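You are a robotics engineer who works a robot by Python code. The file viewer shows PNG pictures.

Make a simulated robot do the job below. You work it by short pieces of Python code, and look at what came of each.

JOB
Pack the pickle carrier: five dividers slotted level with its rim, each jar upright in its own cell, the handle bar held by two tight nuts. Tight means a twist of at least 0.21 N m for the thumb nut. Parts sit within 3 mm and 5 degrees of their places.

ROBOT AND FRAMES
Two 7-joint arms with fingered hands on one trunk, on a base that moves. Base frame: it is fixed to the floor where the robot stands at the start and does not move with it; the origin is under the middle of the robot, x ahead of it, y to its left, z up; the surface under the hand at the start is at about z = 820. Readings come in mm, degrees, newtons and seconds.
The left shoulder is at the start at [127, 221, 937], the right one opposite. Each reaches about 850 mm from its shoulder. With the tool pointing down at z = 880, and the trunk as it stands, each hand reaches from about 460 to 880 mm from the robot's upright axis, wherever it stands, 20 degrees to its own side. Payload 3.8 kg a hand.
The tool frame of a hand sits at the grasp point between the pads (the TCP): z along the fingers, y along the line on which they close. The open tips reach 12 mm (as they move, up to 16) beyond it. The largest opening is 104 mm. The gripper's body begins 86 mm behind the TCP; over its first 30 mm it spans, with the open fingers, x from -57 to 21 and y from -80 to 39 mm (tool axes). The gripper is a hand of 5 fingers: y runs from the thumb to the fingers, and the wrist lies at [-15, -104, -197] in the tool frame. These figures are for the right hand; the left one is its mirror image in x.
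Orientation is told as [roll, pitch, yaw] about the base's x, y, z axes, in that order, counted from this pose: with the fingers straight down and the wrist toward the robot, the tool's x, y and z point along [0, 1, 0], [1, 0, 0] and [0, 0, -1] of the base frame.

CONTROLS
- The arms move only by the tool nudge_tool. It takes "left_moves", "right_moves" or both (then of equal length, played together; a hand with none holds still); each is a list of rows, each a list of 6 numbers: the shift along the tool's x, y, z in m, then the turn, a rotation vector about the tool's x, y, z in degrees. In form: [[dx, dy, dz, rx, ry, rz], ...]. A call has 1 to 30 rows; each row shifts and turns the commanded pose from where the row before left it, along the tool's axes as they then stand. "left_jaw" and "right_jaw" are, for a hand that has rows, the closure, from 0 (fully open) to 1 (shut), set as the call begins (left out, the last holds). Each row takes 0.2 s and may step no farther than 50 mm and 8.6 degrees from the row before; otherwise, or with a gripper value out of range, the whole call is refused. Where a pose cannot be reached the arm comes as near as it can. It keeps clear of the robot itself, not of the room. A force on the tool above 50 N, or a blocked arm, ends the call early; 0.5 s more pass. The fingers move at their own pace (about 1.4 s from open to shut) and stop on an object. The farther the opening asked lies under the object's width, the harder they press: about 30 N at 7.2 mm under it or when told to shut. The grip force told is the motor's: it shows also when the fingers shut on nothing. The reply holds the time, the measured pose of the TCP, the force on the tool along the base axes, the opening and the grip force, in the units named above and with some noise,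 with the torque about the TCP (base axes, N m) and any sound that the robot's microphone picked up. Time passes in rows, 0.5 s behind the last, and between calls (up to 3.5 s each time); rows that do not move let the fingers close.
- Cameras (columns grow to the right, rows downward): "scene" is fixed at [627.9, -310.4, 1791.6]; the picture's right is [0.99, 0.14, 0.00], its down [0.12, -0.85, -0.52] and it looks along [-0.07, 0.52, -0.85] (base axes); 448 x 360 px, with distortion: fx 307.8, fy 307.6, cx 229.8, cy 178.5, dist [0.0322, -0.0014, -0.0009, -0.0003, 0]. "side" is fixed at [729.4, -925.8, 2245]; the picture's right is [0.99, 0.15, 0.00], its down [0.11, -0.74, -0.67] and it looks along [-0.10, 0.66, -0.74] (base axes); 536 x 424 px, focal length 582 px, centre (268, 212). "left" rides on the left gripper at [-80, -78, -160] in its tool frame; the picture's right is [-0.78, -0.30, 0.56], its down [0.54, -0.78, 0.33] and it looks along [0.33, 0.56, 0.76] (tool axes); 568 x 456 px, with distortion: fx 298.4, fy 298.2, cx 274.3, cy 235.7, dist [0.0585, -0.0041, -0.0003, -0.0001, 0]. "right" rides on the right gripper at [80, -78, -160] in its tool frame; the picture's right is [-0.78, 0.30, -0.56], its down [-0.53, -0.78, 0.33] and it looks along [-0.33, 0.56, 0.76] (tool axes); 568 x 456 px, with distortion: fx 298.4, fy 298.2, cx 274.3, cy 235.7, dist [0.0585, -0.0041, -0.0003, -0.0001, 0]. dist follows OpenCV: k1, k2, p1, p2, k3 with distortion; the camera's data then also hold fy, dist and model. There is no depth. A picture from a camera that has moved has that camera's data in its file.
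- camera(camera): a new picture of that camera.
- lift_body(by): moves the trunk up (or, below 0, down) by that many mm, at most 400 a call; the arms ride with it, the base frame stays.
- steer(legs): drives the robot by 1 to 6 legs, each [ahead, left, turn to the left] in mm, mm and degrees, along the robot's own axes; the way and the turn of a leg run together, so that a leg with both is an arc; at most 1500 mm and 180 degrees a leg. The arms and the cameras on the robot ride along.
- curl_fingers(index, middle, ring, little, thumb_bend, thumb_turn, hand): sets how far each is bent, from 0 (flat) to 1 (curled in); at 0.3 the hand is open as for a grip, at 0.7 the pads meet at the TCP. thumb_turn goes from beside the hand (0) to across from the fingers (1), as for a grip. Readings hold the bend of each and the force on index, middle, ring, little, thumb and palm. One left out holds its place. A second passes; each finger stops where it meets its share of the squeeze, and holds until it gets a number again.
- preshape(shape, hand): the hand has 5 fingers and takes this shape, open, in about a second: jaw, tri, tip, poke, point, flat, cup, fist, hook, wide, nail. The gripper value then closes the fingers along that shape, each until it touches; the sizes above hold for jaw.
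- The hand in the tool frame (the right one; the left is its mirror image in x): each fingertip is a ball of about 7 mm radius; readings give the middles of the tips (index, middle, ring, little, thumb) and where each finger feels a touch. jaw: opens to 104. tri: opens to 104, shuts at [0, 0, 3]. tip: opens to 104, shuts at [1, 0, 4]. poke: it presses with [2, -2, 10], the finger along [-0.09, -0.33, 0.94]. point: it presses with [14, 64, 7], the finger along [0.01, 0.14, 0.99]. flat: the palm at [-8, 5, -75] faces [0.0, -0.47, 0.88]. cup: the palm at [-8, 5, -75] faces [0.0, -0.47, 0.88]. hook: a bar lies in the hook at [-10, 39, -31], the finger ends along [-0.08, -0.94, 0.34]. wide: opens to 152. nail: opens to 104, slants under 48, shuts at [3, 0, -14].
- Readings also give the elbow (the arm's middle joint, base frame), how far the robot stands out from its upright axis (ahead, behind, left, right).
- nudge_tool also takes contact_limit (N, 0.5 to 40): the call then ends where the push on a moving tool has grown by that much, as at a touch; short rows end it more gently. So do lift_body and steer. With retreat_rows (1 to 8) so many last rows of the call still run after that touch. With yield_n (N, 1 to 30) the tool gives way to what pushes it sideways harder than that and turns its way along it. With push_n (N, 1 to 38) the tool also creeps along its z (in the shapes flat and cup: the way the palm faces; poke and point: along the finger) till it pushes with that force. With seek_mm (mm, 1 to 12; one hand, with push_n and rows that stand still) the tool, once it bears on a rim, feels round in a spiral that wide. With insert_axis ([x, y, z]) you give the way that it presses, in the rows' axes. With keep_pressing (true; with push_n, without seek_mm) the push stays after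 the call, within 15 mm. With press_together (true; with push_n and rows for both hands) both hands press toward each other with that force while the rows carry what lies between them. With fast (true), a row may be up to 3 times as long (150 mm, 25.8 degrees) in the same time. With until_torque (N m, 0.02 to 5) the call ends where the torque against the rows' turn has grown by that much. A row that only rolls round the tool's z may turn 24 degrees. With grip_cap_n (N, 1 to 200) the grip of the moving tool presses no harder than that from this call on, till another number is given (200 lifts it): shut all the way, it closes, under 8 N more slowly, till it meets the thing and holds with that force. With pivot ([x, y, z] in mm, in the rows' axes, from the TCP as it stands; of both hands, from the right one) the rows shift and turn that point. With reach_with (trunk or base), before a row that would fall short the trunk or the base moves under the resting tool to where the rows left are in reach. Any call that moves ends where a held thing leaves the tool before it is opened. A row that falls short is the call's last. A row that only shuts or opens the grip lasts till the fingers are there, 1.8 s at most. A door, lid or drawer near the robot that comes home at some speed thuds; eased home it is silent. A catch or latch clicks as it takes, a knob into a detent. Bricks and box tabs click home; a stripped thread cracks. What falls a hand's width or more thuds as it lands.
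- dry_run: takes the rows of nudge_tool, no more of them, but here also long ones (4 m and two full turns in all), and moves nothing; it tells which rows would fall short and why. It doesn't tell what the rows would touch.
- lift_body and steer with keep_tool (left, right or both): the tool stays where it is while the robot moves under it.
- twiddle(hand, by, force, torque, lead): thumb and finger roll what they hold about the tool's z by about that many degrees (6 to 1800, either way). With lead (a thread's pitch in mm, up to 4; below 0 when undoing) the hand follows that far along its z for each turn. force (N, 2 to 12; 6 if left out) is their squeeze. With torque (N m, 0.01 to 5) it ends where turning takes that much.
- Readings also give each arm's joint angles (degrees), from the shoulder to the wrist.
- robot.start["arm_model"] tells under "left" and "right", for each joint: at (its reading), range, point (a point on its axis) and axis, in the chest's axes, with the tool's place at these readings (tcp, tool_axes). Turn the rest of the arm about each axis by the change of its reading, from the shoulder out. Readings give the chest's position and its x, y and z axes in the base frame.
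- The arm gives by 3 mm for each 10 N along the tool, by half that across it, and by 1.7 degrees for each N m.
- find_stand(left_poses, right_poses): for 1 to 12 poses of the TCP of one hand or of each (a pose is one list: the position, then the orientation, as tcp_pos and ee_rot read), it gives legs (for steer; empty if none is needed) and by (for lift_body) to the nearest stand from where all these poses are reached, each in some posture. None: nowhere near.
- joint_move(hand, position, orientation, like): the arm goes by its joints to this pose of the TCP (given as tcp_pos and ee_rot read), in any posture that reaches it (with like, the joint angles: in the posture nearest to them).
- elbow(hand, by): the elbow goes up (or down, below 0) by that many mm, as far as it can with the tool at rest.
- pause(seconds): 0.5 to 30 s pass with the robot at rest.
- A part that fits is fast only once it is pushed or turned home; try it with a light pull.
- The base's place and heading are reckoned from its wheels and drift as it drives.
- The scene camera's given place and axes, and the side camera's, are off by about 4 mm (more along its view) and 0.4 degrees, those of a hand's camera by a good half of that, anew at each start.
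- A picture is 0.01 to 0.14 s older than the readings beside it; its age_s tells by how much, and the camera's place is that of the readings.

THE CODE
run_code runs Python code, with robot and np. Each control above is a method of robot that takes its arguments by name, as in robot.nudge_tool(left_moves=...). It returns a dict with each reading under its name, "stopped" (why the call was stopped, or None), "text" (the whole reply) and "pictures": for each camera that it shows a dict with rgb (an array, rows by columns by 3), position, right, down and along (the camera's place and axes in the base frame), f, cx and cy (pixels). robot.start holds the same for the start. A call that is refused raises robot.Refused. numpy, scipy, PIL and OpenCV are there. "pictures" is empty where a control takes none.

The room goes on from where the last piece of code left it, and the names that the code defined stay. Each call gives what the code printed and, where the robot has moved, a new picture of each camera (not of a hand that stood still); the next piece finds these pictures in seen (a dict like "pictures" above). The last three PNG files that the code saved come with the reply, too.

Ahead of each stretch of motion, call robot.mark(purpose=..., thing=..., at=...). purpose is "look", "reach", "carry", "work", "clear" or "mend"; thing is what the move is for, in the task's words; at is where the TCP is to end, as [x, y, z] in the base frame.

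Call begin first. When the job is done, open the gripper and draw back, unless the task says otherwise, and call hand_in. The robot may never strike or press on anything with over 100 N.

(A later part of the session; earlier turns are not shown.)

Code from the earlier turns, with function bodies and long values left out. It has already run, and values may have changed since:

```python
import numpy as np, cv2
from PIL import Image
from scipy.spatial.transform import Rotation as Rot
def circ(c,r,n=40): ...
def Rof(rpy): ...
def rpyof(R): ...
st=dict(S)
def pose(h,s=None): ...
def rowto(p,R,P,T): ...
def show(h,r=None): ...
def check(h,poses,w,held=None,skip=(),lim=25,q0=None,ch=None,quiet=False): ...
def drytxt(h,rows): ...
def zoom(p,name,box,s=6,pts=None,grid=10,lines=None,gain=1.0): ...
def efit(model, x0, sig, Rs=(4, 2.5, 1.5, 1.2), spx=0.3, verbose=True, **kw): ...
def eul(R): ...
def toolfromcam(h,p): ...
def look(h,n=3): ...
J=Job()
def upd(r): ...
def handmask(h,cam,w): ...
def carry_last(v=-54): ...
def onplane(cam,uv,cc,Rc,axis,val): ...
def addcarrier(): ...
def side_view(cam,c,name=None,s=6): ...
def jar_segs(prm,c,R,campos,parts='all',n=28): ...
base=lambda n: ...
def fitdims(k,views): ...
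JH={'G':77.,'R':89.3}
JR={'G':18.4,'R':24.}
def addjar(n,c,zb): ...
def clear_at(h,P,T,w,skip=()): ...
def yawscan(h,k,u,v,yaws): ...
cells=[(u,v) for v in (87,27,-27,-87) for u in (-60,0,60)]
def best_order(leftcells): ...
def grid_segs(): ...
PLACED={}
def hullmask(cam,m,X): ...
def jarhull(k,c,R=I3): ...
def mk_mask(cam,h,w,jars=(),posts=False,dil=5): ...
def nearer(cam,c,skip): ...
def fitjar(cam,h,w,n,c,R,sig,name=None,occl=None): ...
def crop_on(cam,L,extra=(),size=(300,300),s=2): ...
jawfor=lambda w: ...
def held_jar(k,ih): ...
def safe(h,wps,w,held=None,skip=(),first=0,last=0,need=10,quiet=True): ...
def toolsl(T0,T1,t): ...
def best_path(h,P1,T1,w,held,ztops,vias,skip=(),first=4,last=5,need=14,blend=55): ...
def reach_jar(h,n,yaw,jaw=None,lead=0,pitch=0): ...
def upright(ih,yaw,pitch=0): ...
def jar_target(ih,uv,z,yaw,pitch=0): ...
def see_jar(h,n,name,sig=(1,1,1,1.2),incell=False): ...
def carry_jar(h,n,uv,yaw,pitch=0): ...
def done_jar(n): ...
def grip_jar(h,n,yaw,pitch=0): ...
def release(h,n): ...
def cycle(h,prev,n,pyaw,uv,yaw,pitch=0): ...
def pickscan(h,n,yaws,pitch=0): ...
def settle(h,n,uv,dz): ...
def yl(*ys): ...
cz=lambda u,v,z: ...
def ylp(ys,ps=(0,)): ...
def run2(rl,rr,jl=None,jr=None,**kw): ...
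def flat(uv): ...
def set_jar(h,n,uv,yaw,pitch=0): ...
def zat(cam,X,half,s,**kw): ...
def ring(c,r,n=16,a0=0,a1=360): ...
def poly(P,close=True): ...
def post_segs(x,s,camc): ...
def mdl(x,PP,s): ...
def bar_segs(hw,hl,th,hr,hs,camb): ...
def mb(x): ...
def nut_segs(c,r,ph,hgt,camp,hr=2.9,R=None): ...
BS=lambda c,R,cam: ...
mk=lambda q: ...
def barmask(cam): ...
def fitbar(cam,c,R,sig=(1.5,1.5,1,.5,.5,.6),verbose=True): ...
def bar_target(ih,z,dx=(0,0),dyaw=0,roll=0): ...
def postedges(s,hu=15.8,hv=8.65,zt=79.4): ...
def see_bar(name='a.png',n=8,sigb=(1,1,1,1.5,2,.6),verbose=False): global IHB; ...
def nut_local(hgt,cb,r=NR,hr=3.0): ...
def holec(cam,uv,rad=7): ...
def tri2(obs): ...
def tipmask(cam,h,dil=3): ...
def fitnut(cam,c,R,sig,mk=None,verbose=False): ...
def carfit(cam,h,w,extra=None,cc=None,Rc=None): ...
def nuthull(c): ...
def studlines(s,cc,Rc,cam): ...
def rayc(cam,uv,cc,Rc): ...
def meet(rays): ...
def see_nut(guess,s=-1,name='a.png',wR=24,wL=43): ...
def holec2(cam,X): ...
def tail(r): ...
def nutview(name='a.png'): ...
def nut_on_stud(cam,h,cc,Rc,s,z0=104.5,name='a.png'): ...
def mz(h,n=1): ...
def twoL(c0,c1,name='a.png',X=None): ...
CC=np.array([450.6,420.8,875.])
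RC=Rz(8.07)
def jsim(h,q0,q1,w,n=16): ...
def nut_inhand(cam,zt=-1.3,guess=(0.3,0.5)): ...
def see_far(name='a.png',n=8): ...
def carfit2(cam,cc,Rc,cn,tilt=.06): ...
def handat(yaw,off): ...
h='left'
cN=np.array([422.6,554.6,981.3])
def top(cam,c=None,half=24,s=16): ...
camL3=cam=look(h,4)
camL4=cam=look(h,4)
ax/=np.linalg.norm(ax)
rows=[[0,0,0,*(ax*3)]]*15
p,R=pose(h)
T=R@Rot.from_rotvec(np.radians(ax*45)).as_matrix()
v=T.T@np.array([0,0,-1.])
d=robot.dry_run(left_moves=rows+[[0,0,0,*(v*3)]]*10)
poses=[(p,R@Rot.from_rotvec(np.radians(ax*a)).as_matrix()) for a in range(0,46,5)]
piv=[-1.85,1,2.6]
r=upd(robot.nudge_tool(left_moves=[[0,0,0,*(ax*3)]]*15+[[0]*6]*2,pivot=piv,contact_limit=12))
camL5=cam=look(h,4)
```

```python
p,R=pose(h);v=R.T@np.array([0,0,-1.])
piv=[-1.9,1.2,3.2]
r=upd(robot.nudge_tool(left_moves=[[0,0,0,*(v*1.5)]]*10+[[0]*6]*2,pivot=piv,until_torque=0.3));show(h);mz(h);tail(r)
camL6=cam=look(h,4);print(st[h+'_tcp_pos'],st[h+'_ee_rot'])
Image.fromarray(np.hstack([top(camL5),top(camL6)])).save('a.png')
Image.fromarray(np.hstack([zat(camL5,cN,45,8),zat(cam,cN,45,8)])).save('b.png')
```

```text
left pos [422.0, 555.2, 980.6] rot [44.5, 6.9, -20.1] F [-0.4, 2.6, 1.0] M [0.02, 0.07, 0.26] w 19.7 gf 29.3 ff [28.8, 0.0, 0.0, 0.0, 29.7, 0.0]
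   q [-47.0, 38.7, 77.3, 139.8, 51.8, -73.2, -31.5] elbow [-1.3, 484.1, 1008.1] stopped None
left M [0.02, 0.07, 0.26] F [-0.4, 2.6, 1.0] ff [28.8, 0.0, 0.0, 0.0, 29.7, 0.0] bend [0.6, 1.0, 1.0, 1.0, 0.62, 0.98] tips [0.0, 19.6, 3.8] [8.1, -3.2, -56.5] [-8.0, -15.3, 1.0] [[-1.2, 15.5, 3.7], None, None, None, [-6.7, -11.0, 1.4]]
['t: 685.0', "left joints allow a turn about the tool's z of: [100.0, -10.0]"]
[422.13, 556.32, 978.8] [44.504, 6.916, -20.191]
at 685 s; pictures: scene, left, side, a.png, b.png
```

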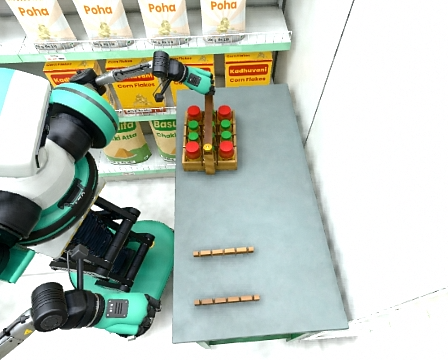

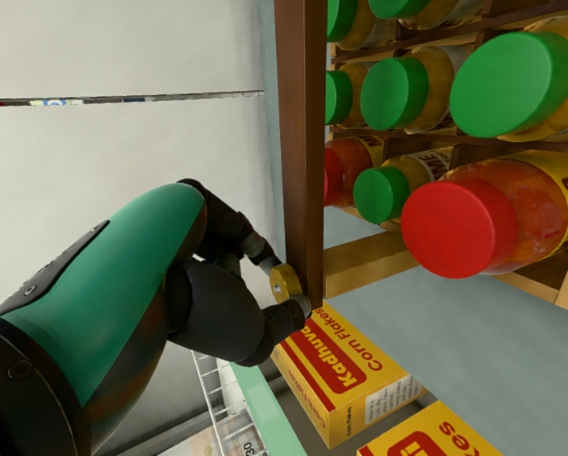

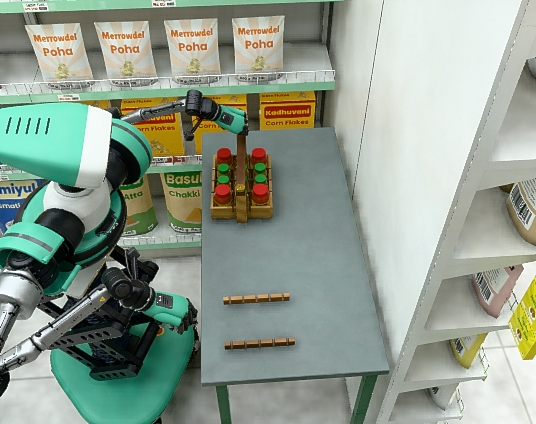

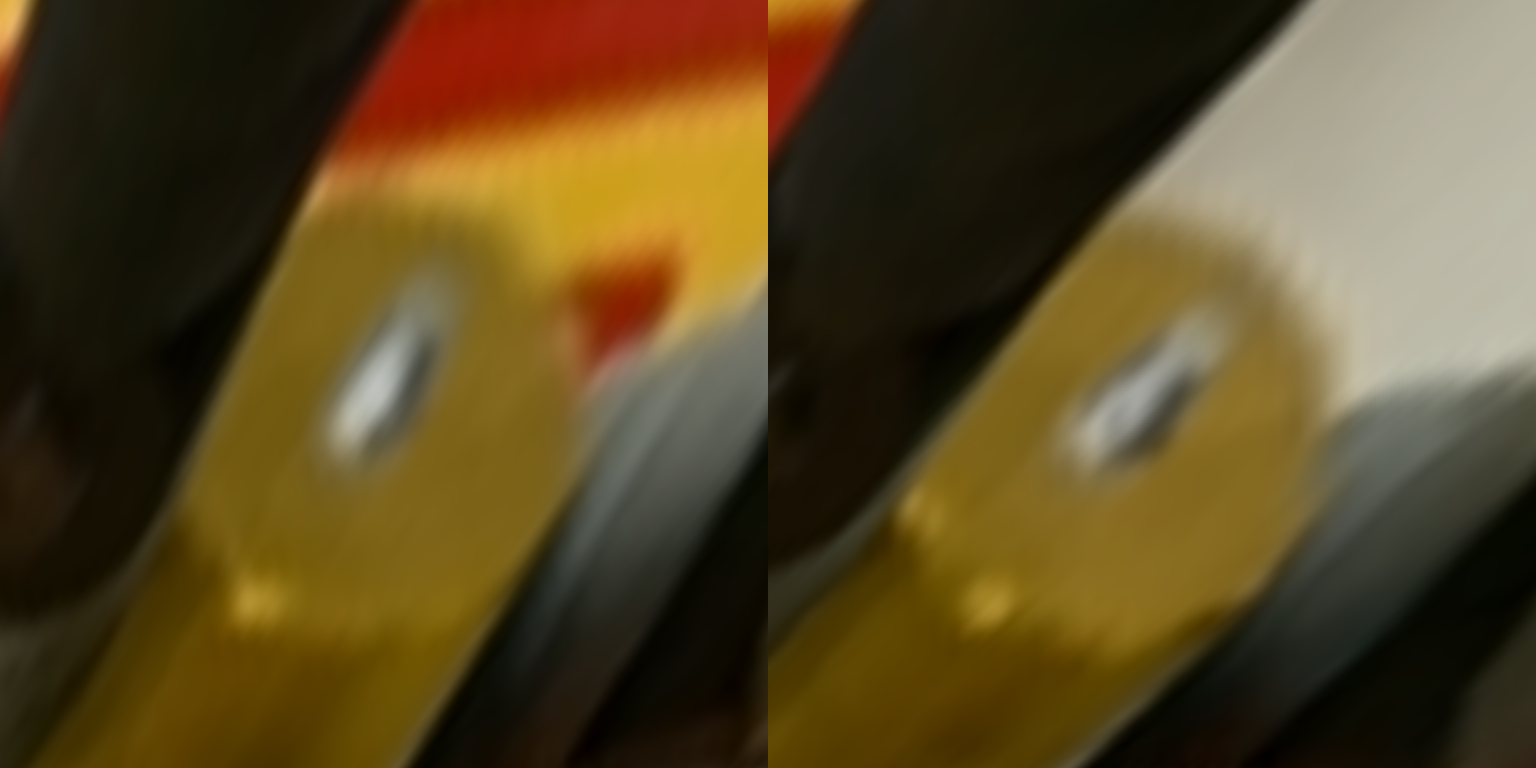

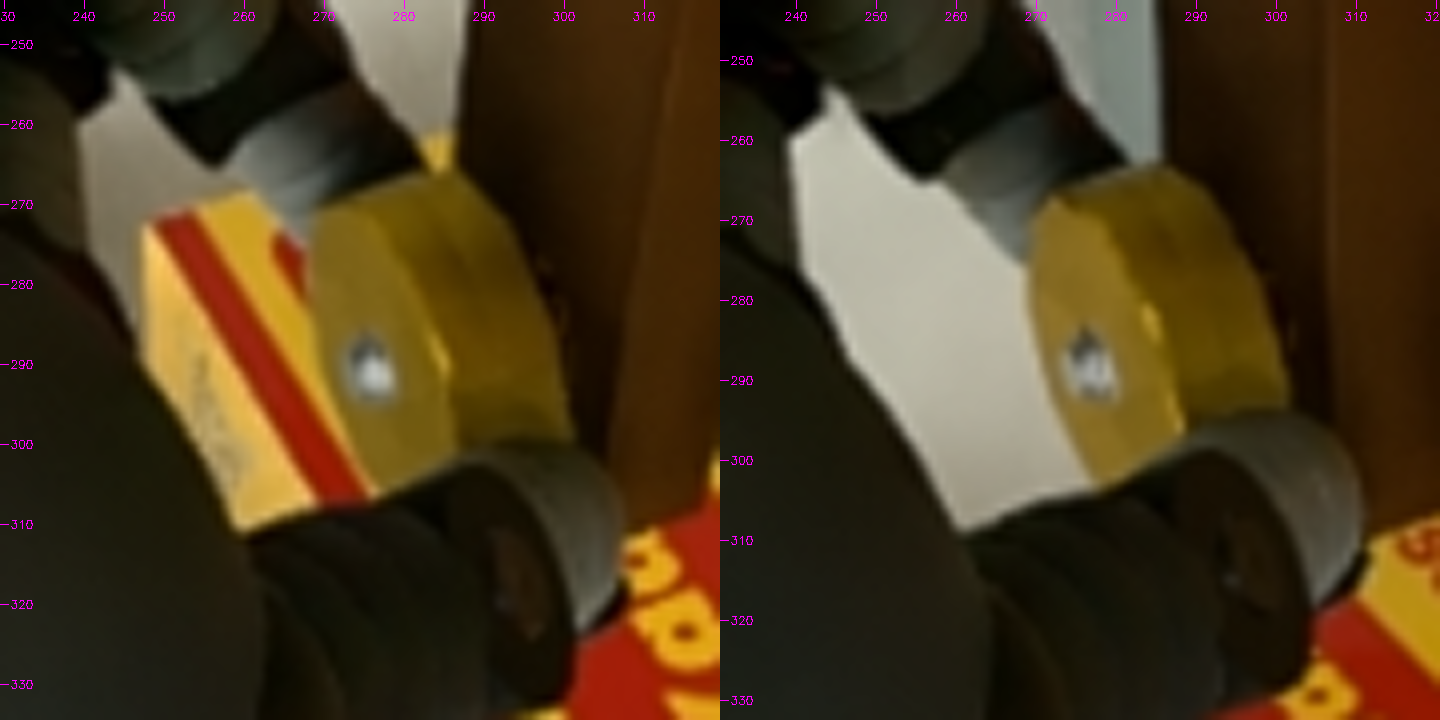

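```python
p,R=pose(h);v=R.T@np.array([0,0,-1.])
piv=[-3.5,2.2,2.6]
r=upd(robot.nudge_tool(left_moves=[[0,0,0,*(v*1.0)]]*4+[[0]*6]*3,pivot=piv,until_torque=0.09));show(h);mz(h);tail(r)
for i in range(3):
    r=upd(robot.pause(seconds=0.5));mz(h)
camL7=cam=look(h,4);print(st[h+'_tcp_pos'],st[h+'_ee_rot'])
Image.fromarray(np.hstack([zat(camL6,cN,45,8),zat(cam,cN,45,8)])).save('b.png')
```

```text
left pos [422.1, 555.2, 980.5] rot [44.4, 7.1, -23.7] F [-0.8, 4.7, 3.4] M [0.01, 0.1, 0.3] w 19.7 gf 30.1 ff [29.1, 0.0, 0.1, 0.0, 30.5, 0.1]
   q [-47.0, 37.6, 78.2, 139.0, 55.7, -71.5, -36.6] elbow [-2.8, 480.0, 1003.6] stopped None
left M [0.01, 0.1, 0.3] F [-0.8, 4.7, 3.4] ff [29.1, 0.0, 0.1, 0.0, 30.5, 0.1] bend [0.6, 1.0, 1.0, 1.0, 0.61, 0.97] tips [0.0, 19.6, 3.8] [8.1, -3.2, -56.5] [-8.0, -15.3, 1.0] [[-1.0, 14.5, 4.3], None, None, None, [-6.6, -11.3, 2.3]]
['t: 686.5', "left joints allow a turn about the tool's z of: [100.0, -10.0]"]
left M [0.0, 0.1, 0.27] F [-2.0, 4.6, 3.1] ff [29.0, 0.0, 0.1, 0.1, 30.5, 0.1] bend [0.6, 1.0, 1.0, 1.0, 0.61, 0.97] tips [0.0, 19.6, 3.8] [8.1, -3.2, -56.5] [-8.0, -15.3, 1.0] [[-1.0, 15.5, 4.1], None, None, None, [-7.2, -11.2, 1.9]]
left M [0.02, 0.08, 0.27] F [-1.0, 5.0, 4.2] ff [29.0, 0.1, 0.0, 0.0, 30.5, 0.0] bend [0.6, 1.0, 1.0, 1.0, 0.61, 0.97] tips [0.0, 19.6, 3.8] [8.1, -3.2, -56.5] [-8.0, -15.3, 1.0] [[-1.2, 15.4, 4.0], None, None, None, [-7.2, -10.3, 2.4]]
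left M [0.06, 0.09, 0.26] F [-1.7, 4.1, 4.3] ff [29.1, 0.0, 0.0, 0.0, 30.6, 0.0] bend [0.6, 1.0, 1.0, 1.0, 0.61, 0.97] tips [0.0, 19.6, 3.8] [8.1, -3.2, -56.5] [-8.0, -15.3, 1.0] [[-1.2, 15.4, 3.5], None, None, None, [-6.0, -10.5, 2.1]]
[422.42, 554.86, 980.51] [44.321, 7.032, -23.863]
at 688 s; pictures: scene, left, side, b.png
```

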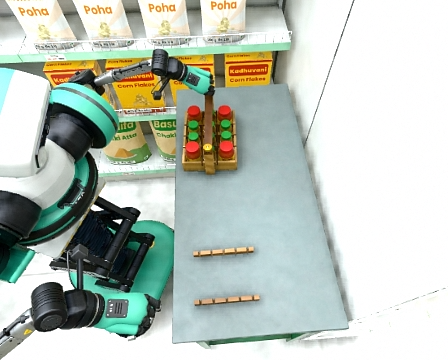

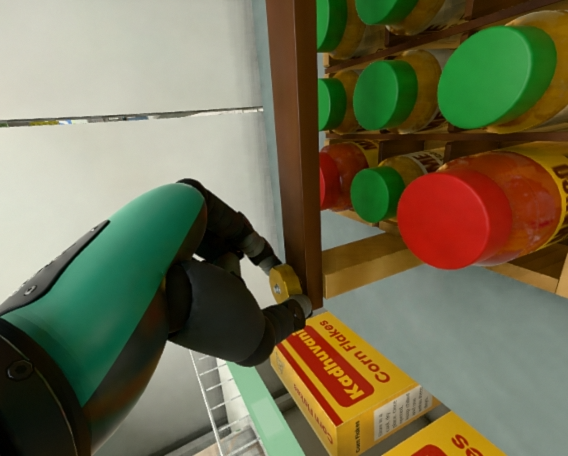

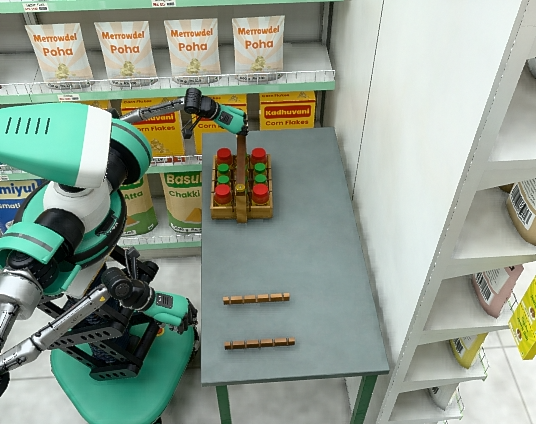

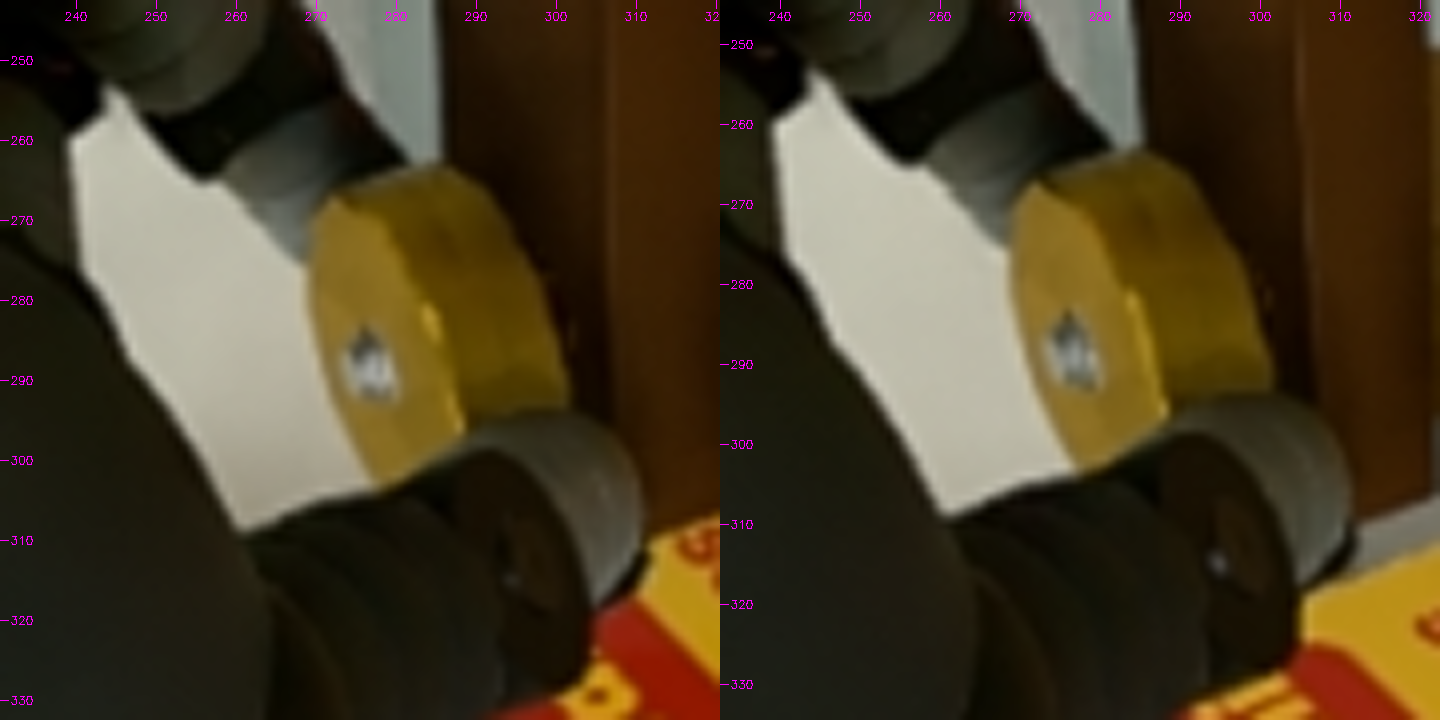

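```python
p,R=pose(h);v=R.T@np.array([0,0,-1.])
piv=[-3.8,2.3,3.0]
up=R.T@np.array([0,0,0.1e-3])
rows=[[*up,*(v*1.0)]]*7+[[0]*6]*3
print(drytxt(h,rows))
r=upd(robot.nudge_tool(left_moves=rows,pivot=piv,until_torque=0.09));show(h);mz(h);tail(r)
for i in range(2):
    r=upd(robot.pause(seconds=0.5));mz(h)
camL8=cam=look(h,4);print(st[h+'_tcp_pos'],st[h+'_ee_rot'])
Image.fromarray(np.hstack([zat(camL7,cN,45,8),zat(cam,cN,45,8)])).save('b.png')
```

```text
every row is in reach
left pos [422.2, 556.7, 979.6] rot [44.5, 7.3, -30.9] F [-0.3, 4.1, 1.6] M [0.05, 0.09, 0.29] w 19.7 gf 30.2 ff [29.8, 0.0, 0.1, 0.0, 31.1, 0.0]
   q [-47.0, 35.7, 80.0, 137.2, 63.5, -68.8, -47.5] elbow [-10.8, 468.7, 999.8] stopped None
left M [0.05, 0.09, 0.29] F [-0.3, 4.1, 1.6] ff [29.8, 0.0, 0.1, 0.0, 31.1, 0.0] bend [0.6, 1.0, 1.0, 1.0, 0.62, 0.97] tips [0.0, 19.6, 3.8] [8.1, -3.2, -56.5] [-9.0, -13.7, 1.2] [[-1.3, 16.1, 3.2], None, None, None, [-7.7, -10.3, 2.0]]
['t: 690.1', "left joints allow a turn about the tool's z of: [100.0, -20.0]"]
left M [0.01, 0.14, 0.3] F [-1.1, 4.8, 1.5] ff [29.8, 0.0, 0.0, 0.0, 31.1, 0.0] bend [0.6, 1.0, 1.0, 1.0, 0.62, 0.97] tips [0.0, 19.6, 3.8] [8.1, -3.2, -56.5] [-9.0, -13.7, 1.2] [[-1.0, 16.1, 3.2], None, None, None, [-8.5, -10.0, 3.0]]
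left M [0.01, 0.13, 0.32] F [0.1, 4.4, 1.7] ff [29.7, 0.0, 0.0, 0.0, 31.1, 0.0] bend [0.6, 1.0, 1.0, 1.0, 0.62, 0.97] tips [0.0, 19.6, 3.8] [8.1, -3.2, -56.5] [-9.0, -13.7, 1.2] [[-1.1, 16.1, 3.2], None, None, None, [-7.9, -10.6, 1.8]]
[422.86, 556.64, 979.26] [44.441, 7.283, -30.991]
at 691 s; pictures: scene, left, side, b.png
```

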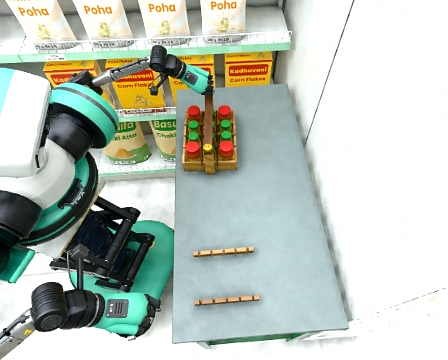

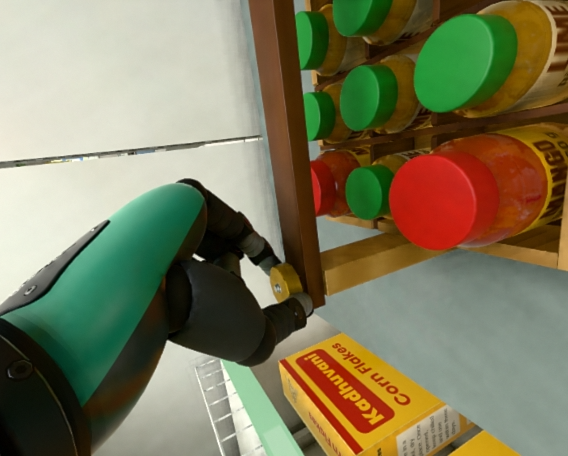

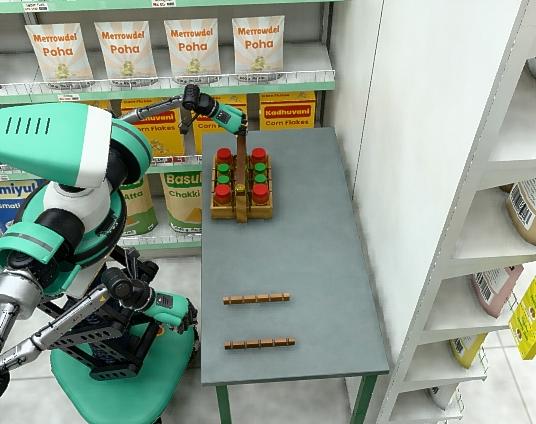

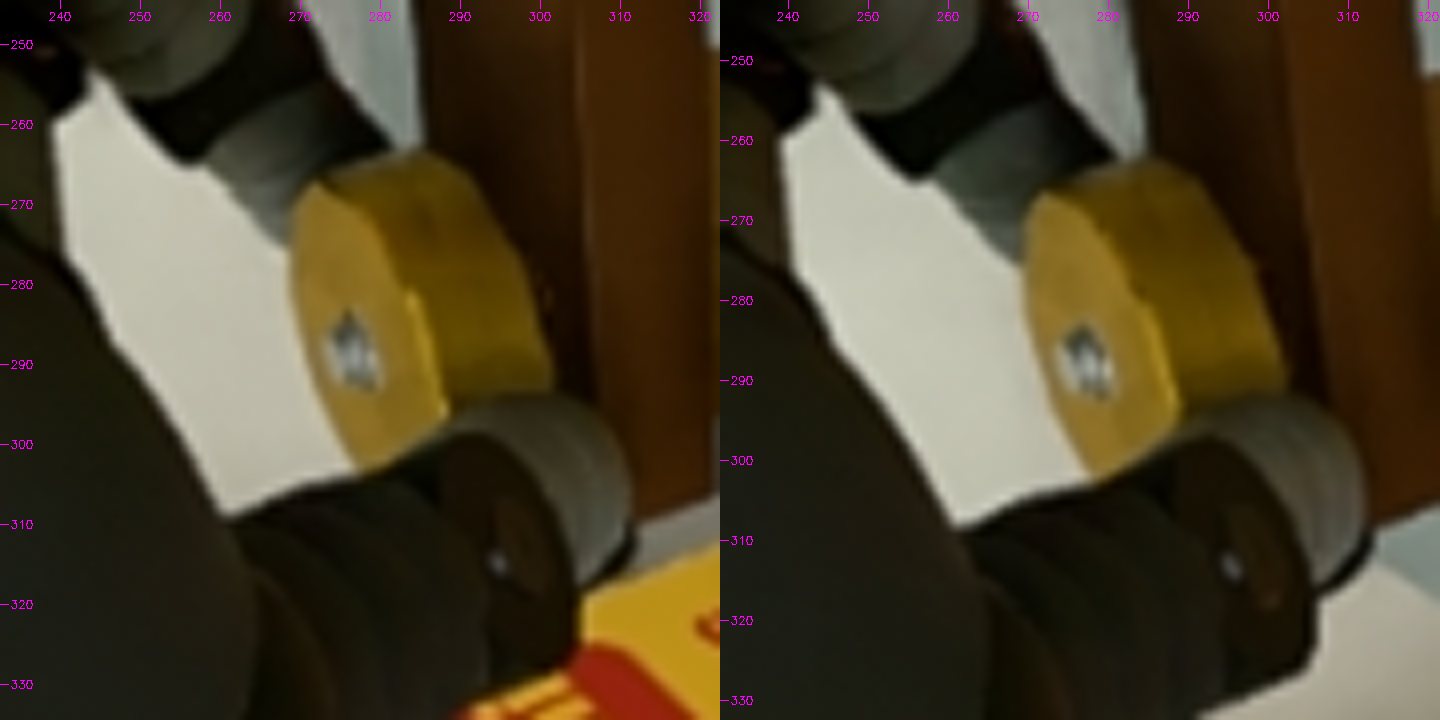

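```python
from scipy.spatial.transform import Slerp
p,R=pose(h)
Pe=np.array([500,520,1110.]);Te=Rof([0,0,-25])
sl=Slerp([0,1],Rot.from_matrix([R,Te]))
N=12;poses=[]
c1=p+np.array([0,-10,90.])
for i in range(1,N+1):
    s=i/N;s=s*s*(3-2*s)*0.7+0.3*s
    Pi=(1-s)**2*p+2*s*(1-s)*c1+s*s*Pe
    poses.append((Pi,sl(np.clip((s-0.05)/0.95,0,1)).as_matrix()))
rows=[[0]*6]*3;pp,RR=p,R
for Pi,Ti in poses: rows.append(rowto(pp,RR,Pi,Ti));pp,RR=Pi,Ti
print(np.round(np.array(rows)*[1e3,1e3,1e3,1,1,1],1))
check(h,poses,100,lim=50);print(drytxt(h,rows))
```

```text
[[  0.    0.    0.    0.    0.    0. ]
 [  0.    0.    0.    0.    0.    0. ]
 [  0.    0.    0.    0.    0.    0. ]
 [  4.4  -0.4  -5.4   0.   -0.   -0. ]
 [  7.1  -0.1  -8.4  -0.3  -2.4  -0.5]
 [  8.7   1.  -10.9  -0.4  -3.9  -0.7]
 [  9.2   2.8 -12.6  -0.5  -4.6  -0.9]
 [  8.9   5.  -13.6  -0.5  -5.   -1. ]
 [  7.9   7.4 -13.7  -0.5  -5.3  -1. ]
 [  6.6   9.7 -13.   -0.5  -5.3  -1. ]
 [  5.1  11.3 -11.7  -0.5  -5.   -1. ]
 [  3.7  11.9  -9.9  -0.5  -4.6  -0.9]
 [  2.5  11.4  -7.8  -0.4  -3.9  -0.7]
 [  1.5   9.5  -5.6  -0.3  -3.   -0.6]
 [  0.8   6.2  -3.2  -0.2  -1.8  -0.3]]
12 rows; q [-29.  77.  80.  94.  96. -97. -20.] elbow [ 162.  542. 1096.] margin (7, 4, 0) err 0.0 near {'post1': (27.6, 0, (-7, 57, 4)), 'stud1': (30.3, 0, (28, 22, -24)), 'R3l': (46.0, 0, (-7, 57, 4)), 'bar': (13.0, 0, (-7, 57, 4))}
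every row is in reach
at 691 s; pictures: scene, side
```

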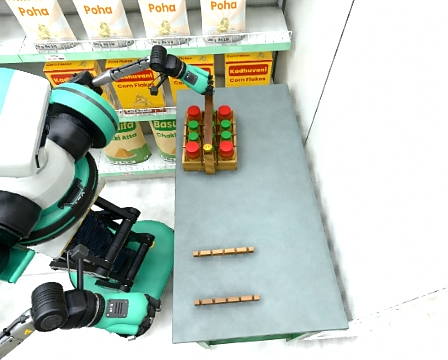

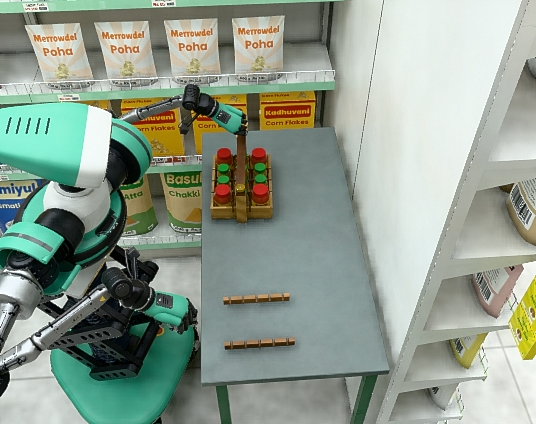

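```python
Pe=np.array([495,490,1115.])
poses=[]
for i in range(1,N+1):
    s=i/N;s=s*s*(3-2*s)*0.7+0.3*s
    Pi=(1-s)**2*p+2*s*(1-s)*c1+s*s*Pe
    poses.append((Pi,sl(np.clip((s-0.05)/0.95,0,1)).as_matrix()))
rows=[[0]*6]*3;pp,RR=p,R
for Pi,Ti in poses: rows.append(rowto(pp,RR,Pi,Ti));pp,RR=Pi,Ti
check(h,poses,100,lim=50);t=drytxt(h,rows);print(t)
if t.startswith('every'):
    robot.mark(purpose='clear',thing='far thumb nut',at=Pe.tolist())
    r=upd(robot.nudge_tool(left_moves=rows,left_jaw=0.0));show(h);mz(h);tail(r)
    camE=cam=look(h,6)
    Image.fromarray(cv2.resize(cam['rgb'],None,fx=2.4,fy=2.4,interpolation=cv2.INTER_CUBIC)).save('a.png')
```

```text
12 rows; q [-29.  76.  80. 100.  96. -97. -14.] elbow [ 160.  542. 1094.] margin (7, 4, 0) err 0.0 near {'post1': (27.7, 0, (-7, 57, 4)), 'stud1': (30.3, 0, (28, 22, -24)), 'R3l': (46.0, 0, (-7, 57, 4)), 'bar': (13.0, 0, (-7, 57, 4))}
every row is in reach
left pos [494.5, 486.6, 1119.2] rot [-0.1, -0.5, -25.4] F [0.7, -0.2, 0.3] M [0.0, 0.02, 0.04] w 97.0 gf 0.0 ff [0.0, 0.0, 0.1, 0.0, 0.0, 0.0]
   q [-40.8, 76.3, 90.1, 100.8, 99.3, -94.2, -14.7] elbow [152.9, 540.6, 1105.9] stopped None
left M [0.0, 0.02, 0.04] F [0.7, -0.2, 0.3] ff [0.0, 0.0, 0.1, 0.0, 0.0, 0.0] bend [0.32, 0.93, 0.95, 0.96, 0.3, 0.97] tips [0.0, 57.7, 1.7] [7.8, -4.3, -47.0] [-0.3, -60.3, 3.1] [[-1.1, 16.1, 3.2], None, None, None, [-7.9, -10.6, 1.8]]
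['t: 699.4', "left joints allow a turn about the tool's z of: [60.0, -80.0]"]
at 702 s; pictures: scene, left, side, a.png
```

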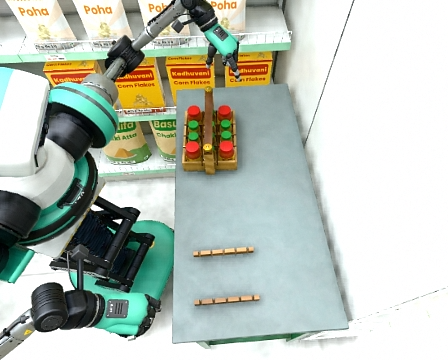

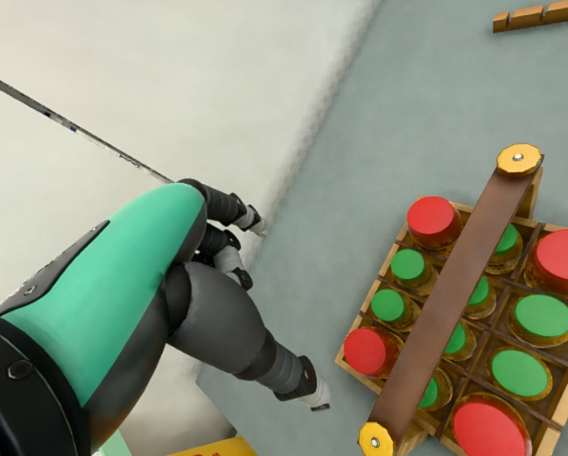

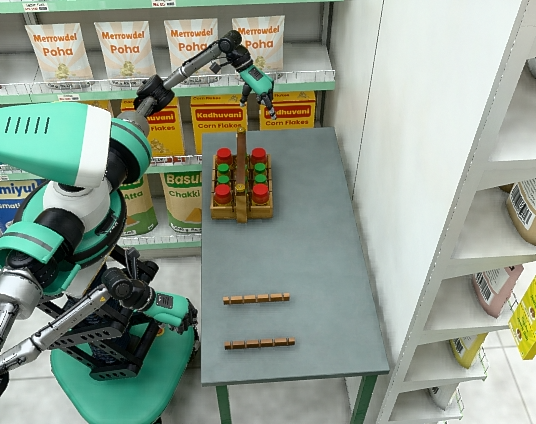

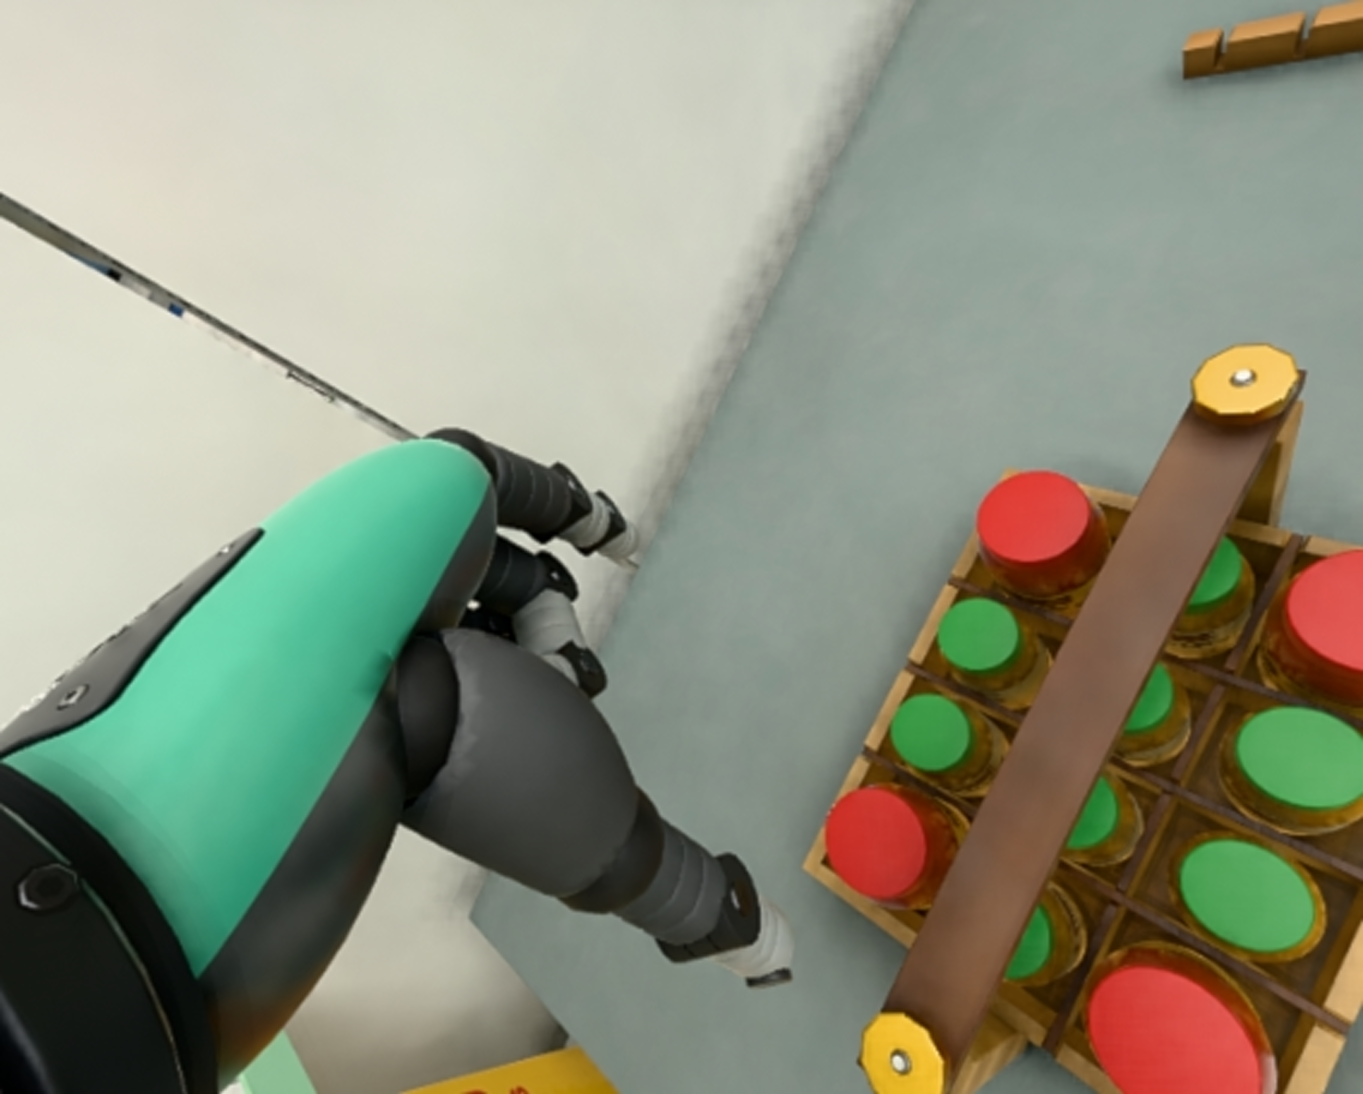

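```python
cam=camE
nn=[J.cL+J.RL@np.array([0,s*135.15,104.5]) for s in (-1,1)]
try:
    cF,RF=carfit(cam,'left',97,[nuthull(x) for x in nn],J.cL,J.RL)
except Exception as e:
    print(e);cF,RF=J.cL,J.RL
print('carrier',cF,eul(RF),'original',CC,eul(RC))
L=[]
for k,x in PLACED.items():
    loc=RC.T@(x-CC);c=cF+RF@loc
    L.append(np.vstack([circ([0,0,JH[k[0]]],JR[k[0]],24),circ([0,0,JH[k[0]]],JR[k[0]],24)[:1]])+c)
    print(k,loc.round(1))
for s in (-1,1):
    c=cF+RF@np.array([0,s*135.15,104.5]);q=circ(c,14.3,24);L.append(np.vstack([q,q[:1]]))
zoom(cam,'a.png',(320,130,568,456),4,lines=L,grid=50)
s0=robot.start['pictures'];ims=[]
for n in ('scene','side'):
    c=robot.camera(camera=n)['pictures'][n]
    ims.append(cv2.resize(np.hstack([s0[n]['rgb'],c['rgb']]),(1600,int(1600*c['rgb'].shape[0]/c['rgb'].shape[1]/2)),interpolation=cv2.INTER_CUBIC))
Image.fromarray(np.vstack(ims)).save('b.png')
```

```text
n [502] mad px 0.21 x [ 0.1  -0.15 -0.15  0.2   0.04  0.06] sd [0.02 0.03 0.11 0.08 0.06 0.02]
carrier [446.3  420.36 874.7 ] [ 0.4  -0.24  9.6 ] original [450.6 420.8 875. ] [0.   0.   8.07]
G2 [  1.2  87.  -45.9]
R1 [-58.4  86.7 -46.2]
G3 [-58.7  26.6 -47.3]
G5 [-56.9 -28.1 -46.6]
G6 [  4.6 -28.4 -47.5]
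G4 [  1.7  27.5 -46.4]
G1 [ 60.3  28.9 -45.8]
R3 [ 60.3  85.8 -46.7]
G7 [ 64.8 -26.3 -45.6]
G8 [  2.2 -87.3 -44.2]
R4 [ 61.9 -86.7 -45.7]
R2 [-57.9 -85.2 -45.7]
at 704 s; pictures: a.png, b.png
```

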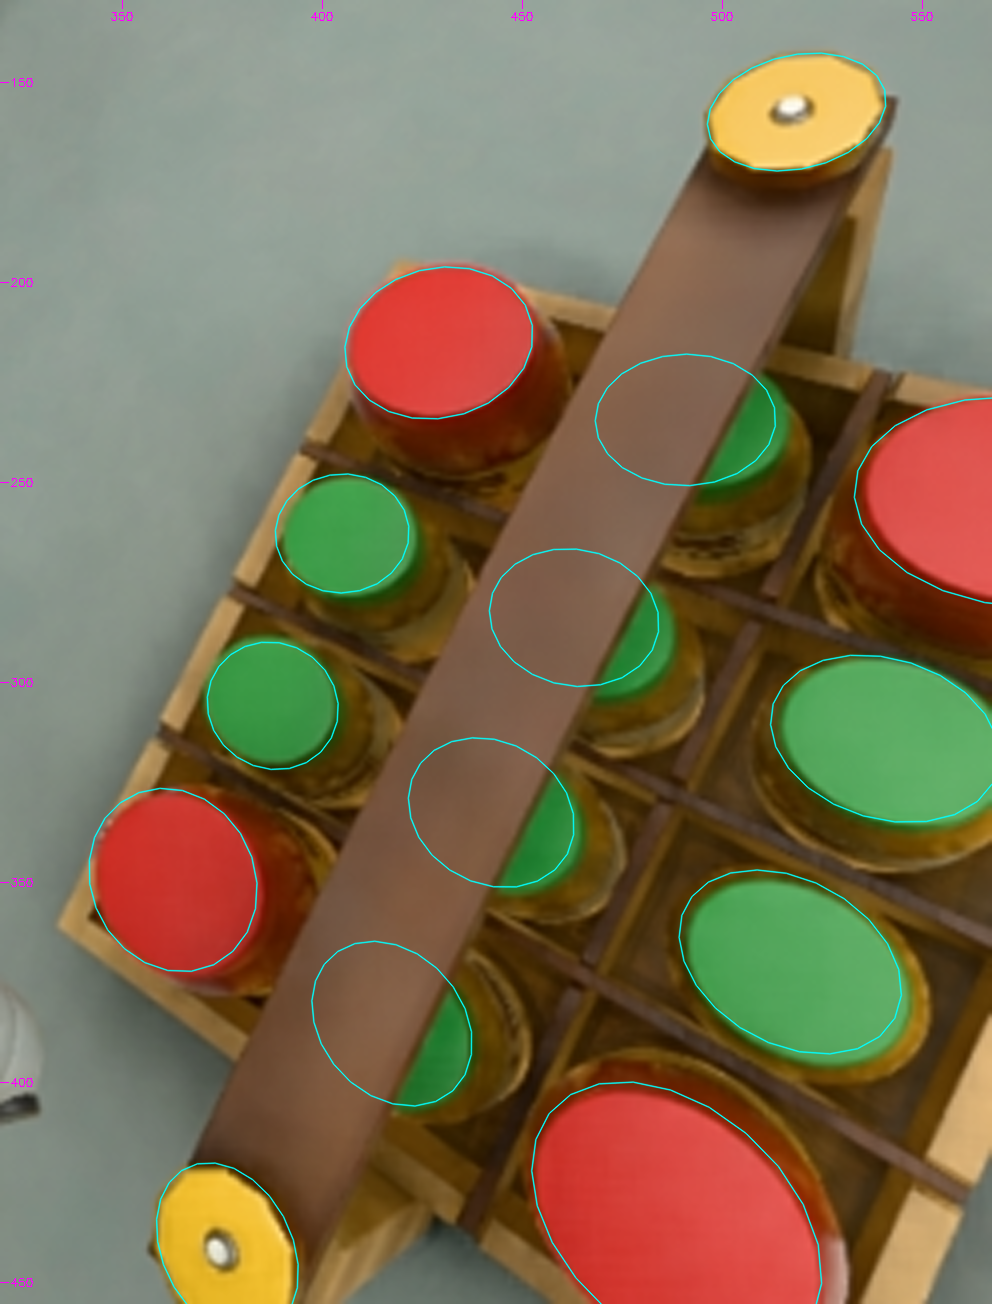

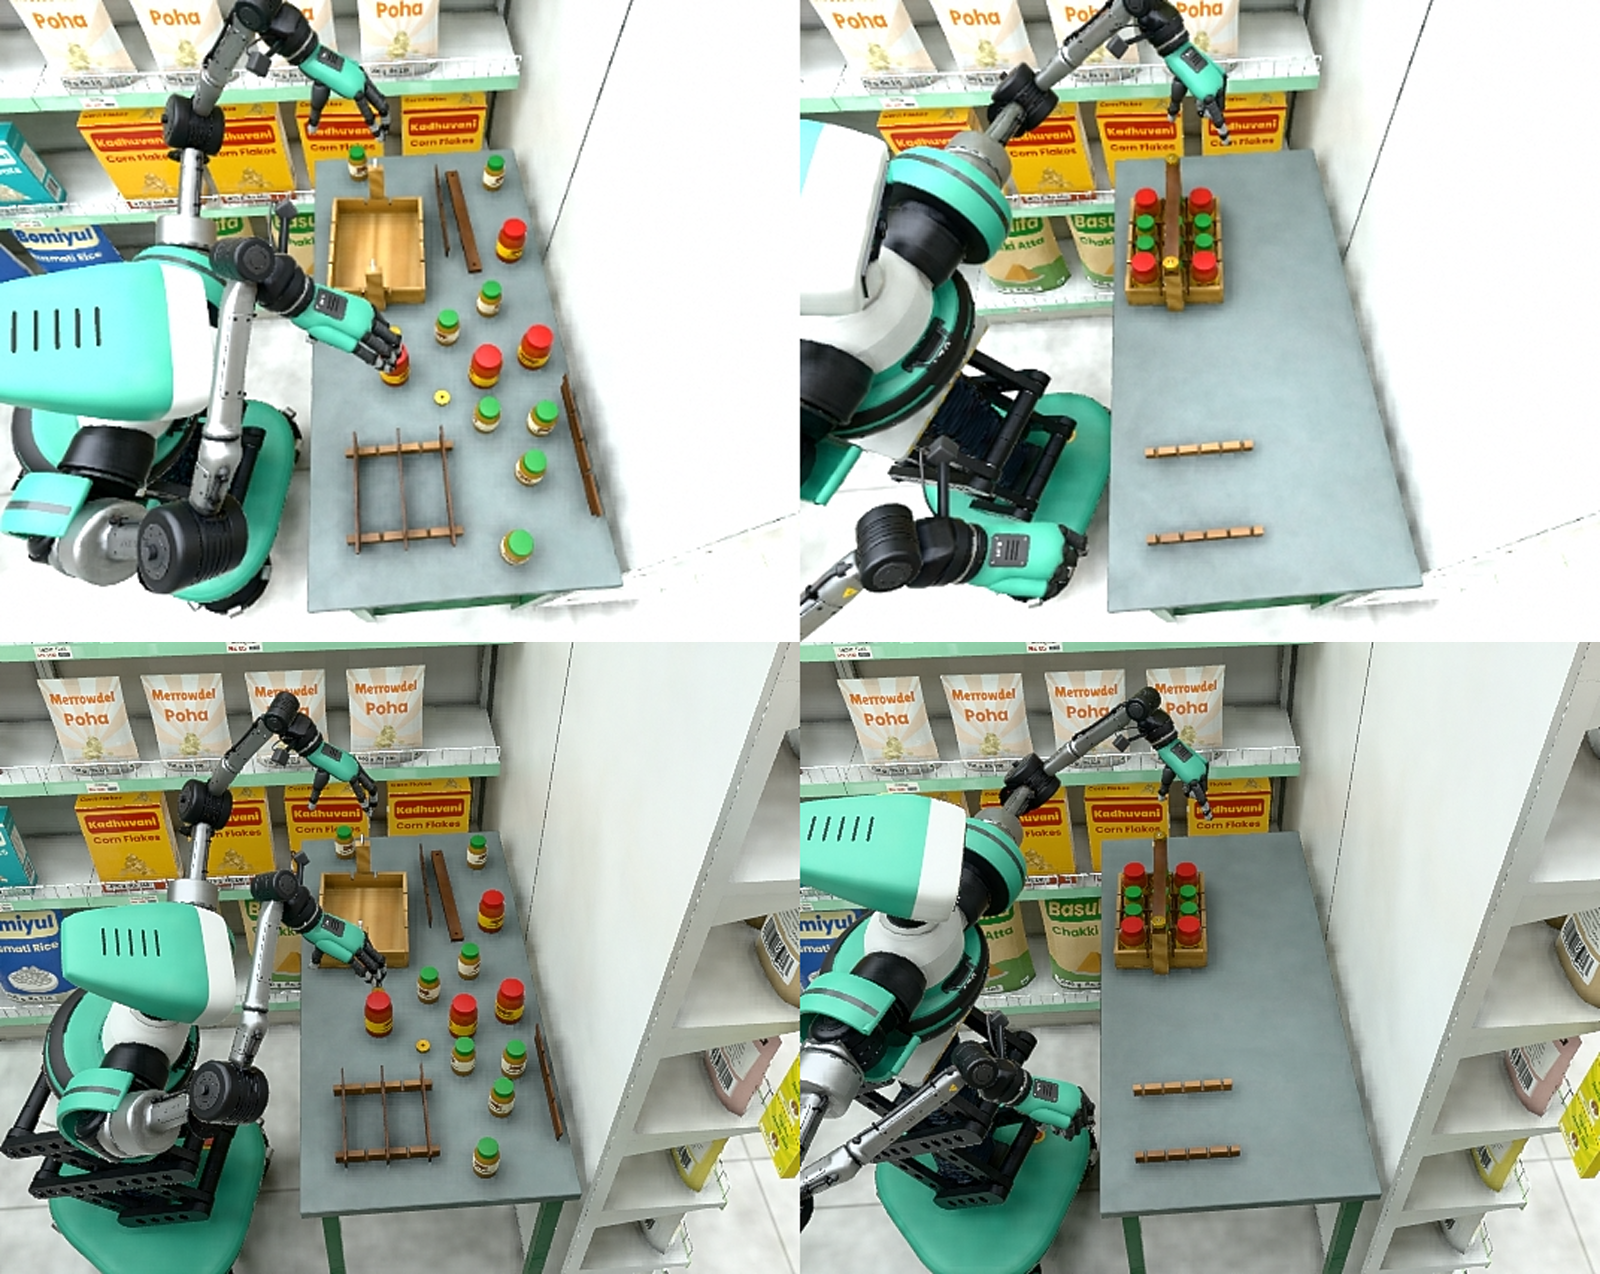

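```python
def jarfit(cam,cF,RF,w):
    m=handmask('left',cam,w).astype(np.uint8)
    hullmask(cam,m,np.array([[a,b,z] for a in (-15,15) for b in np.linspace(-151,151,9) for z in (79.4,91.2)])@RF.T+cF)
    m=cv2.dilate(m,np.ones((5,5),np.uint8))
    def mk(q):
        i,j=int(round(q[1])),int(round(q[0]))
        return 2<i<453 and 2<j<565 and m[i,j]==0
    out={};L=[]
    for k,x in PLACED.items():
        loc=RC.T@(x-CC);ce=min(cells,key=lambda c:np.hypot(c[0]-loc[0],c[1]-loc[1]))
        z=-46.2+JH[k[0]]
        mod=lambda y:[(cam,ring([ce[0]+y[0],ce[1]+y[1],z],JR[k[0]],24)@RF.T+cF,mk)]
        try:
            y=efit(mod,np.clip(loc[:2]-ce,-1.5,1.5),[3,3],Rs=(3,2,1.5),test=None,verbose=False,step=1.)
            out[k]=(ce,y.round(1));L+=list(mod(y)[0][1])
        except Exception as e: out[k]=str(e)
    return out,L
o,L=jarfit(camE,cF,RF,97)
for k in o: print(k,o[k])
zoom(camE,'a.png',(320,130,568,456),4,lines=L,grid=50)
sv=(st['left_tcp_pos'],st['left_ee_rot'])
P_,T_=toolfromcam('left',camL4);st['left_tcp_pos']=P_.tolist();st['left_ee_rot']=rpyof(T_).tolist()
c4,R4=carfit(camL4,'left',22,[nuthull(cN)],cF,RF)
o4,L4=jarfit(camL4,c4,R4,22)
st['left_tcp_pos'],st['left_ee_rot']=sv
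for k in o4: print(k,o4[k])
zoom(camL4,'b.png',(290,0,568,430),3,lines=L4,grid=50);None
```

```text
G2 ((0, 87), array([1.6, 2. ]))
R1 ((-60, 87), array([1.2, 2.2]))
G3 ((-60, 27), array([0. , 1.5]))
G5 ((-60, -27), array([ 1.4, -0.8]))
G6 ((0, -27), array([1.1, 0.5]))
G4 ((0, 27), array([0.5, 1.5]))
G1 ((60, 27), array([2.1, 1.4]))
R3 ((60, 87), array([-1.2, -0.4]))
G7 ((60, -27), array([3.1, 1.3]))
G8 ((0, -87), array([ 0.1, -0.8]))
R4 ((60, -87), array([ 2. , -0.3]))
R2 ((-60, -87), array([0.9, 0.7]))
n [518] mad px 0.16 x [-0.19 -0.15  1.   -0.21  0.18 -0.14] sd [0.03 0.02 0.11 0.07 0.06 0.02]
G2 ((0, 87), array([1.4, 1.4]))
R1 ((-60, 87), array([1.4, 1.1]))
G3 ((-60, 27), array([-0.2,  0.8]))
G5 ((-60, -27), array([ 1.5, -1.2]))
G6 ((0, -27), array([0.9, 0.2]))
G4 ((0, 27), array([0.2, 0.8]))
G1 ((60, 27), array([2.2, 0.9]))
R3 ((60, 87), array([-1.6, -0.8]))
G7 ((60, -27), array([3.2, 0.9]))
G8 ((0, -87), array([-1.1, -1.1]))
R4 ((60, -87), array([ 1.9, -0.4]))
R2 ((-60, -87), array([1.5, 1.5]))
at 704 s; pictures: a.png, b.png
```

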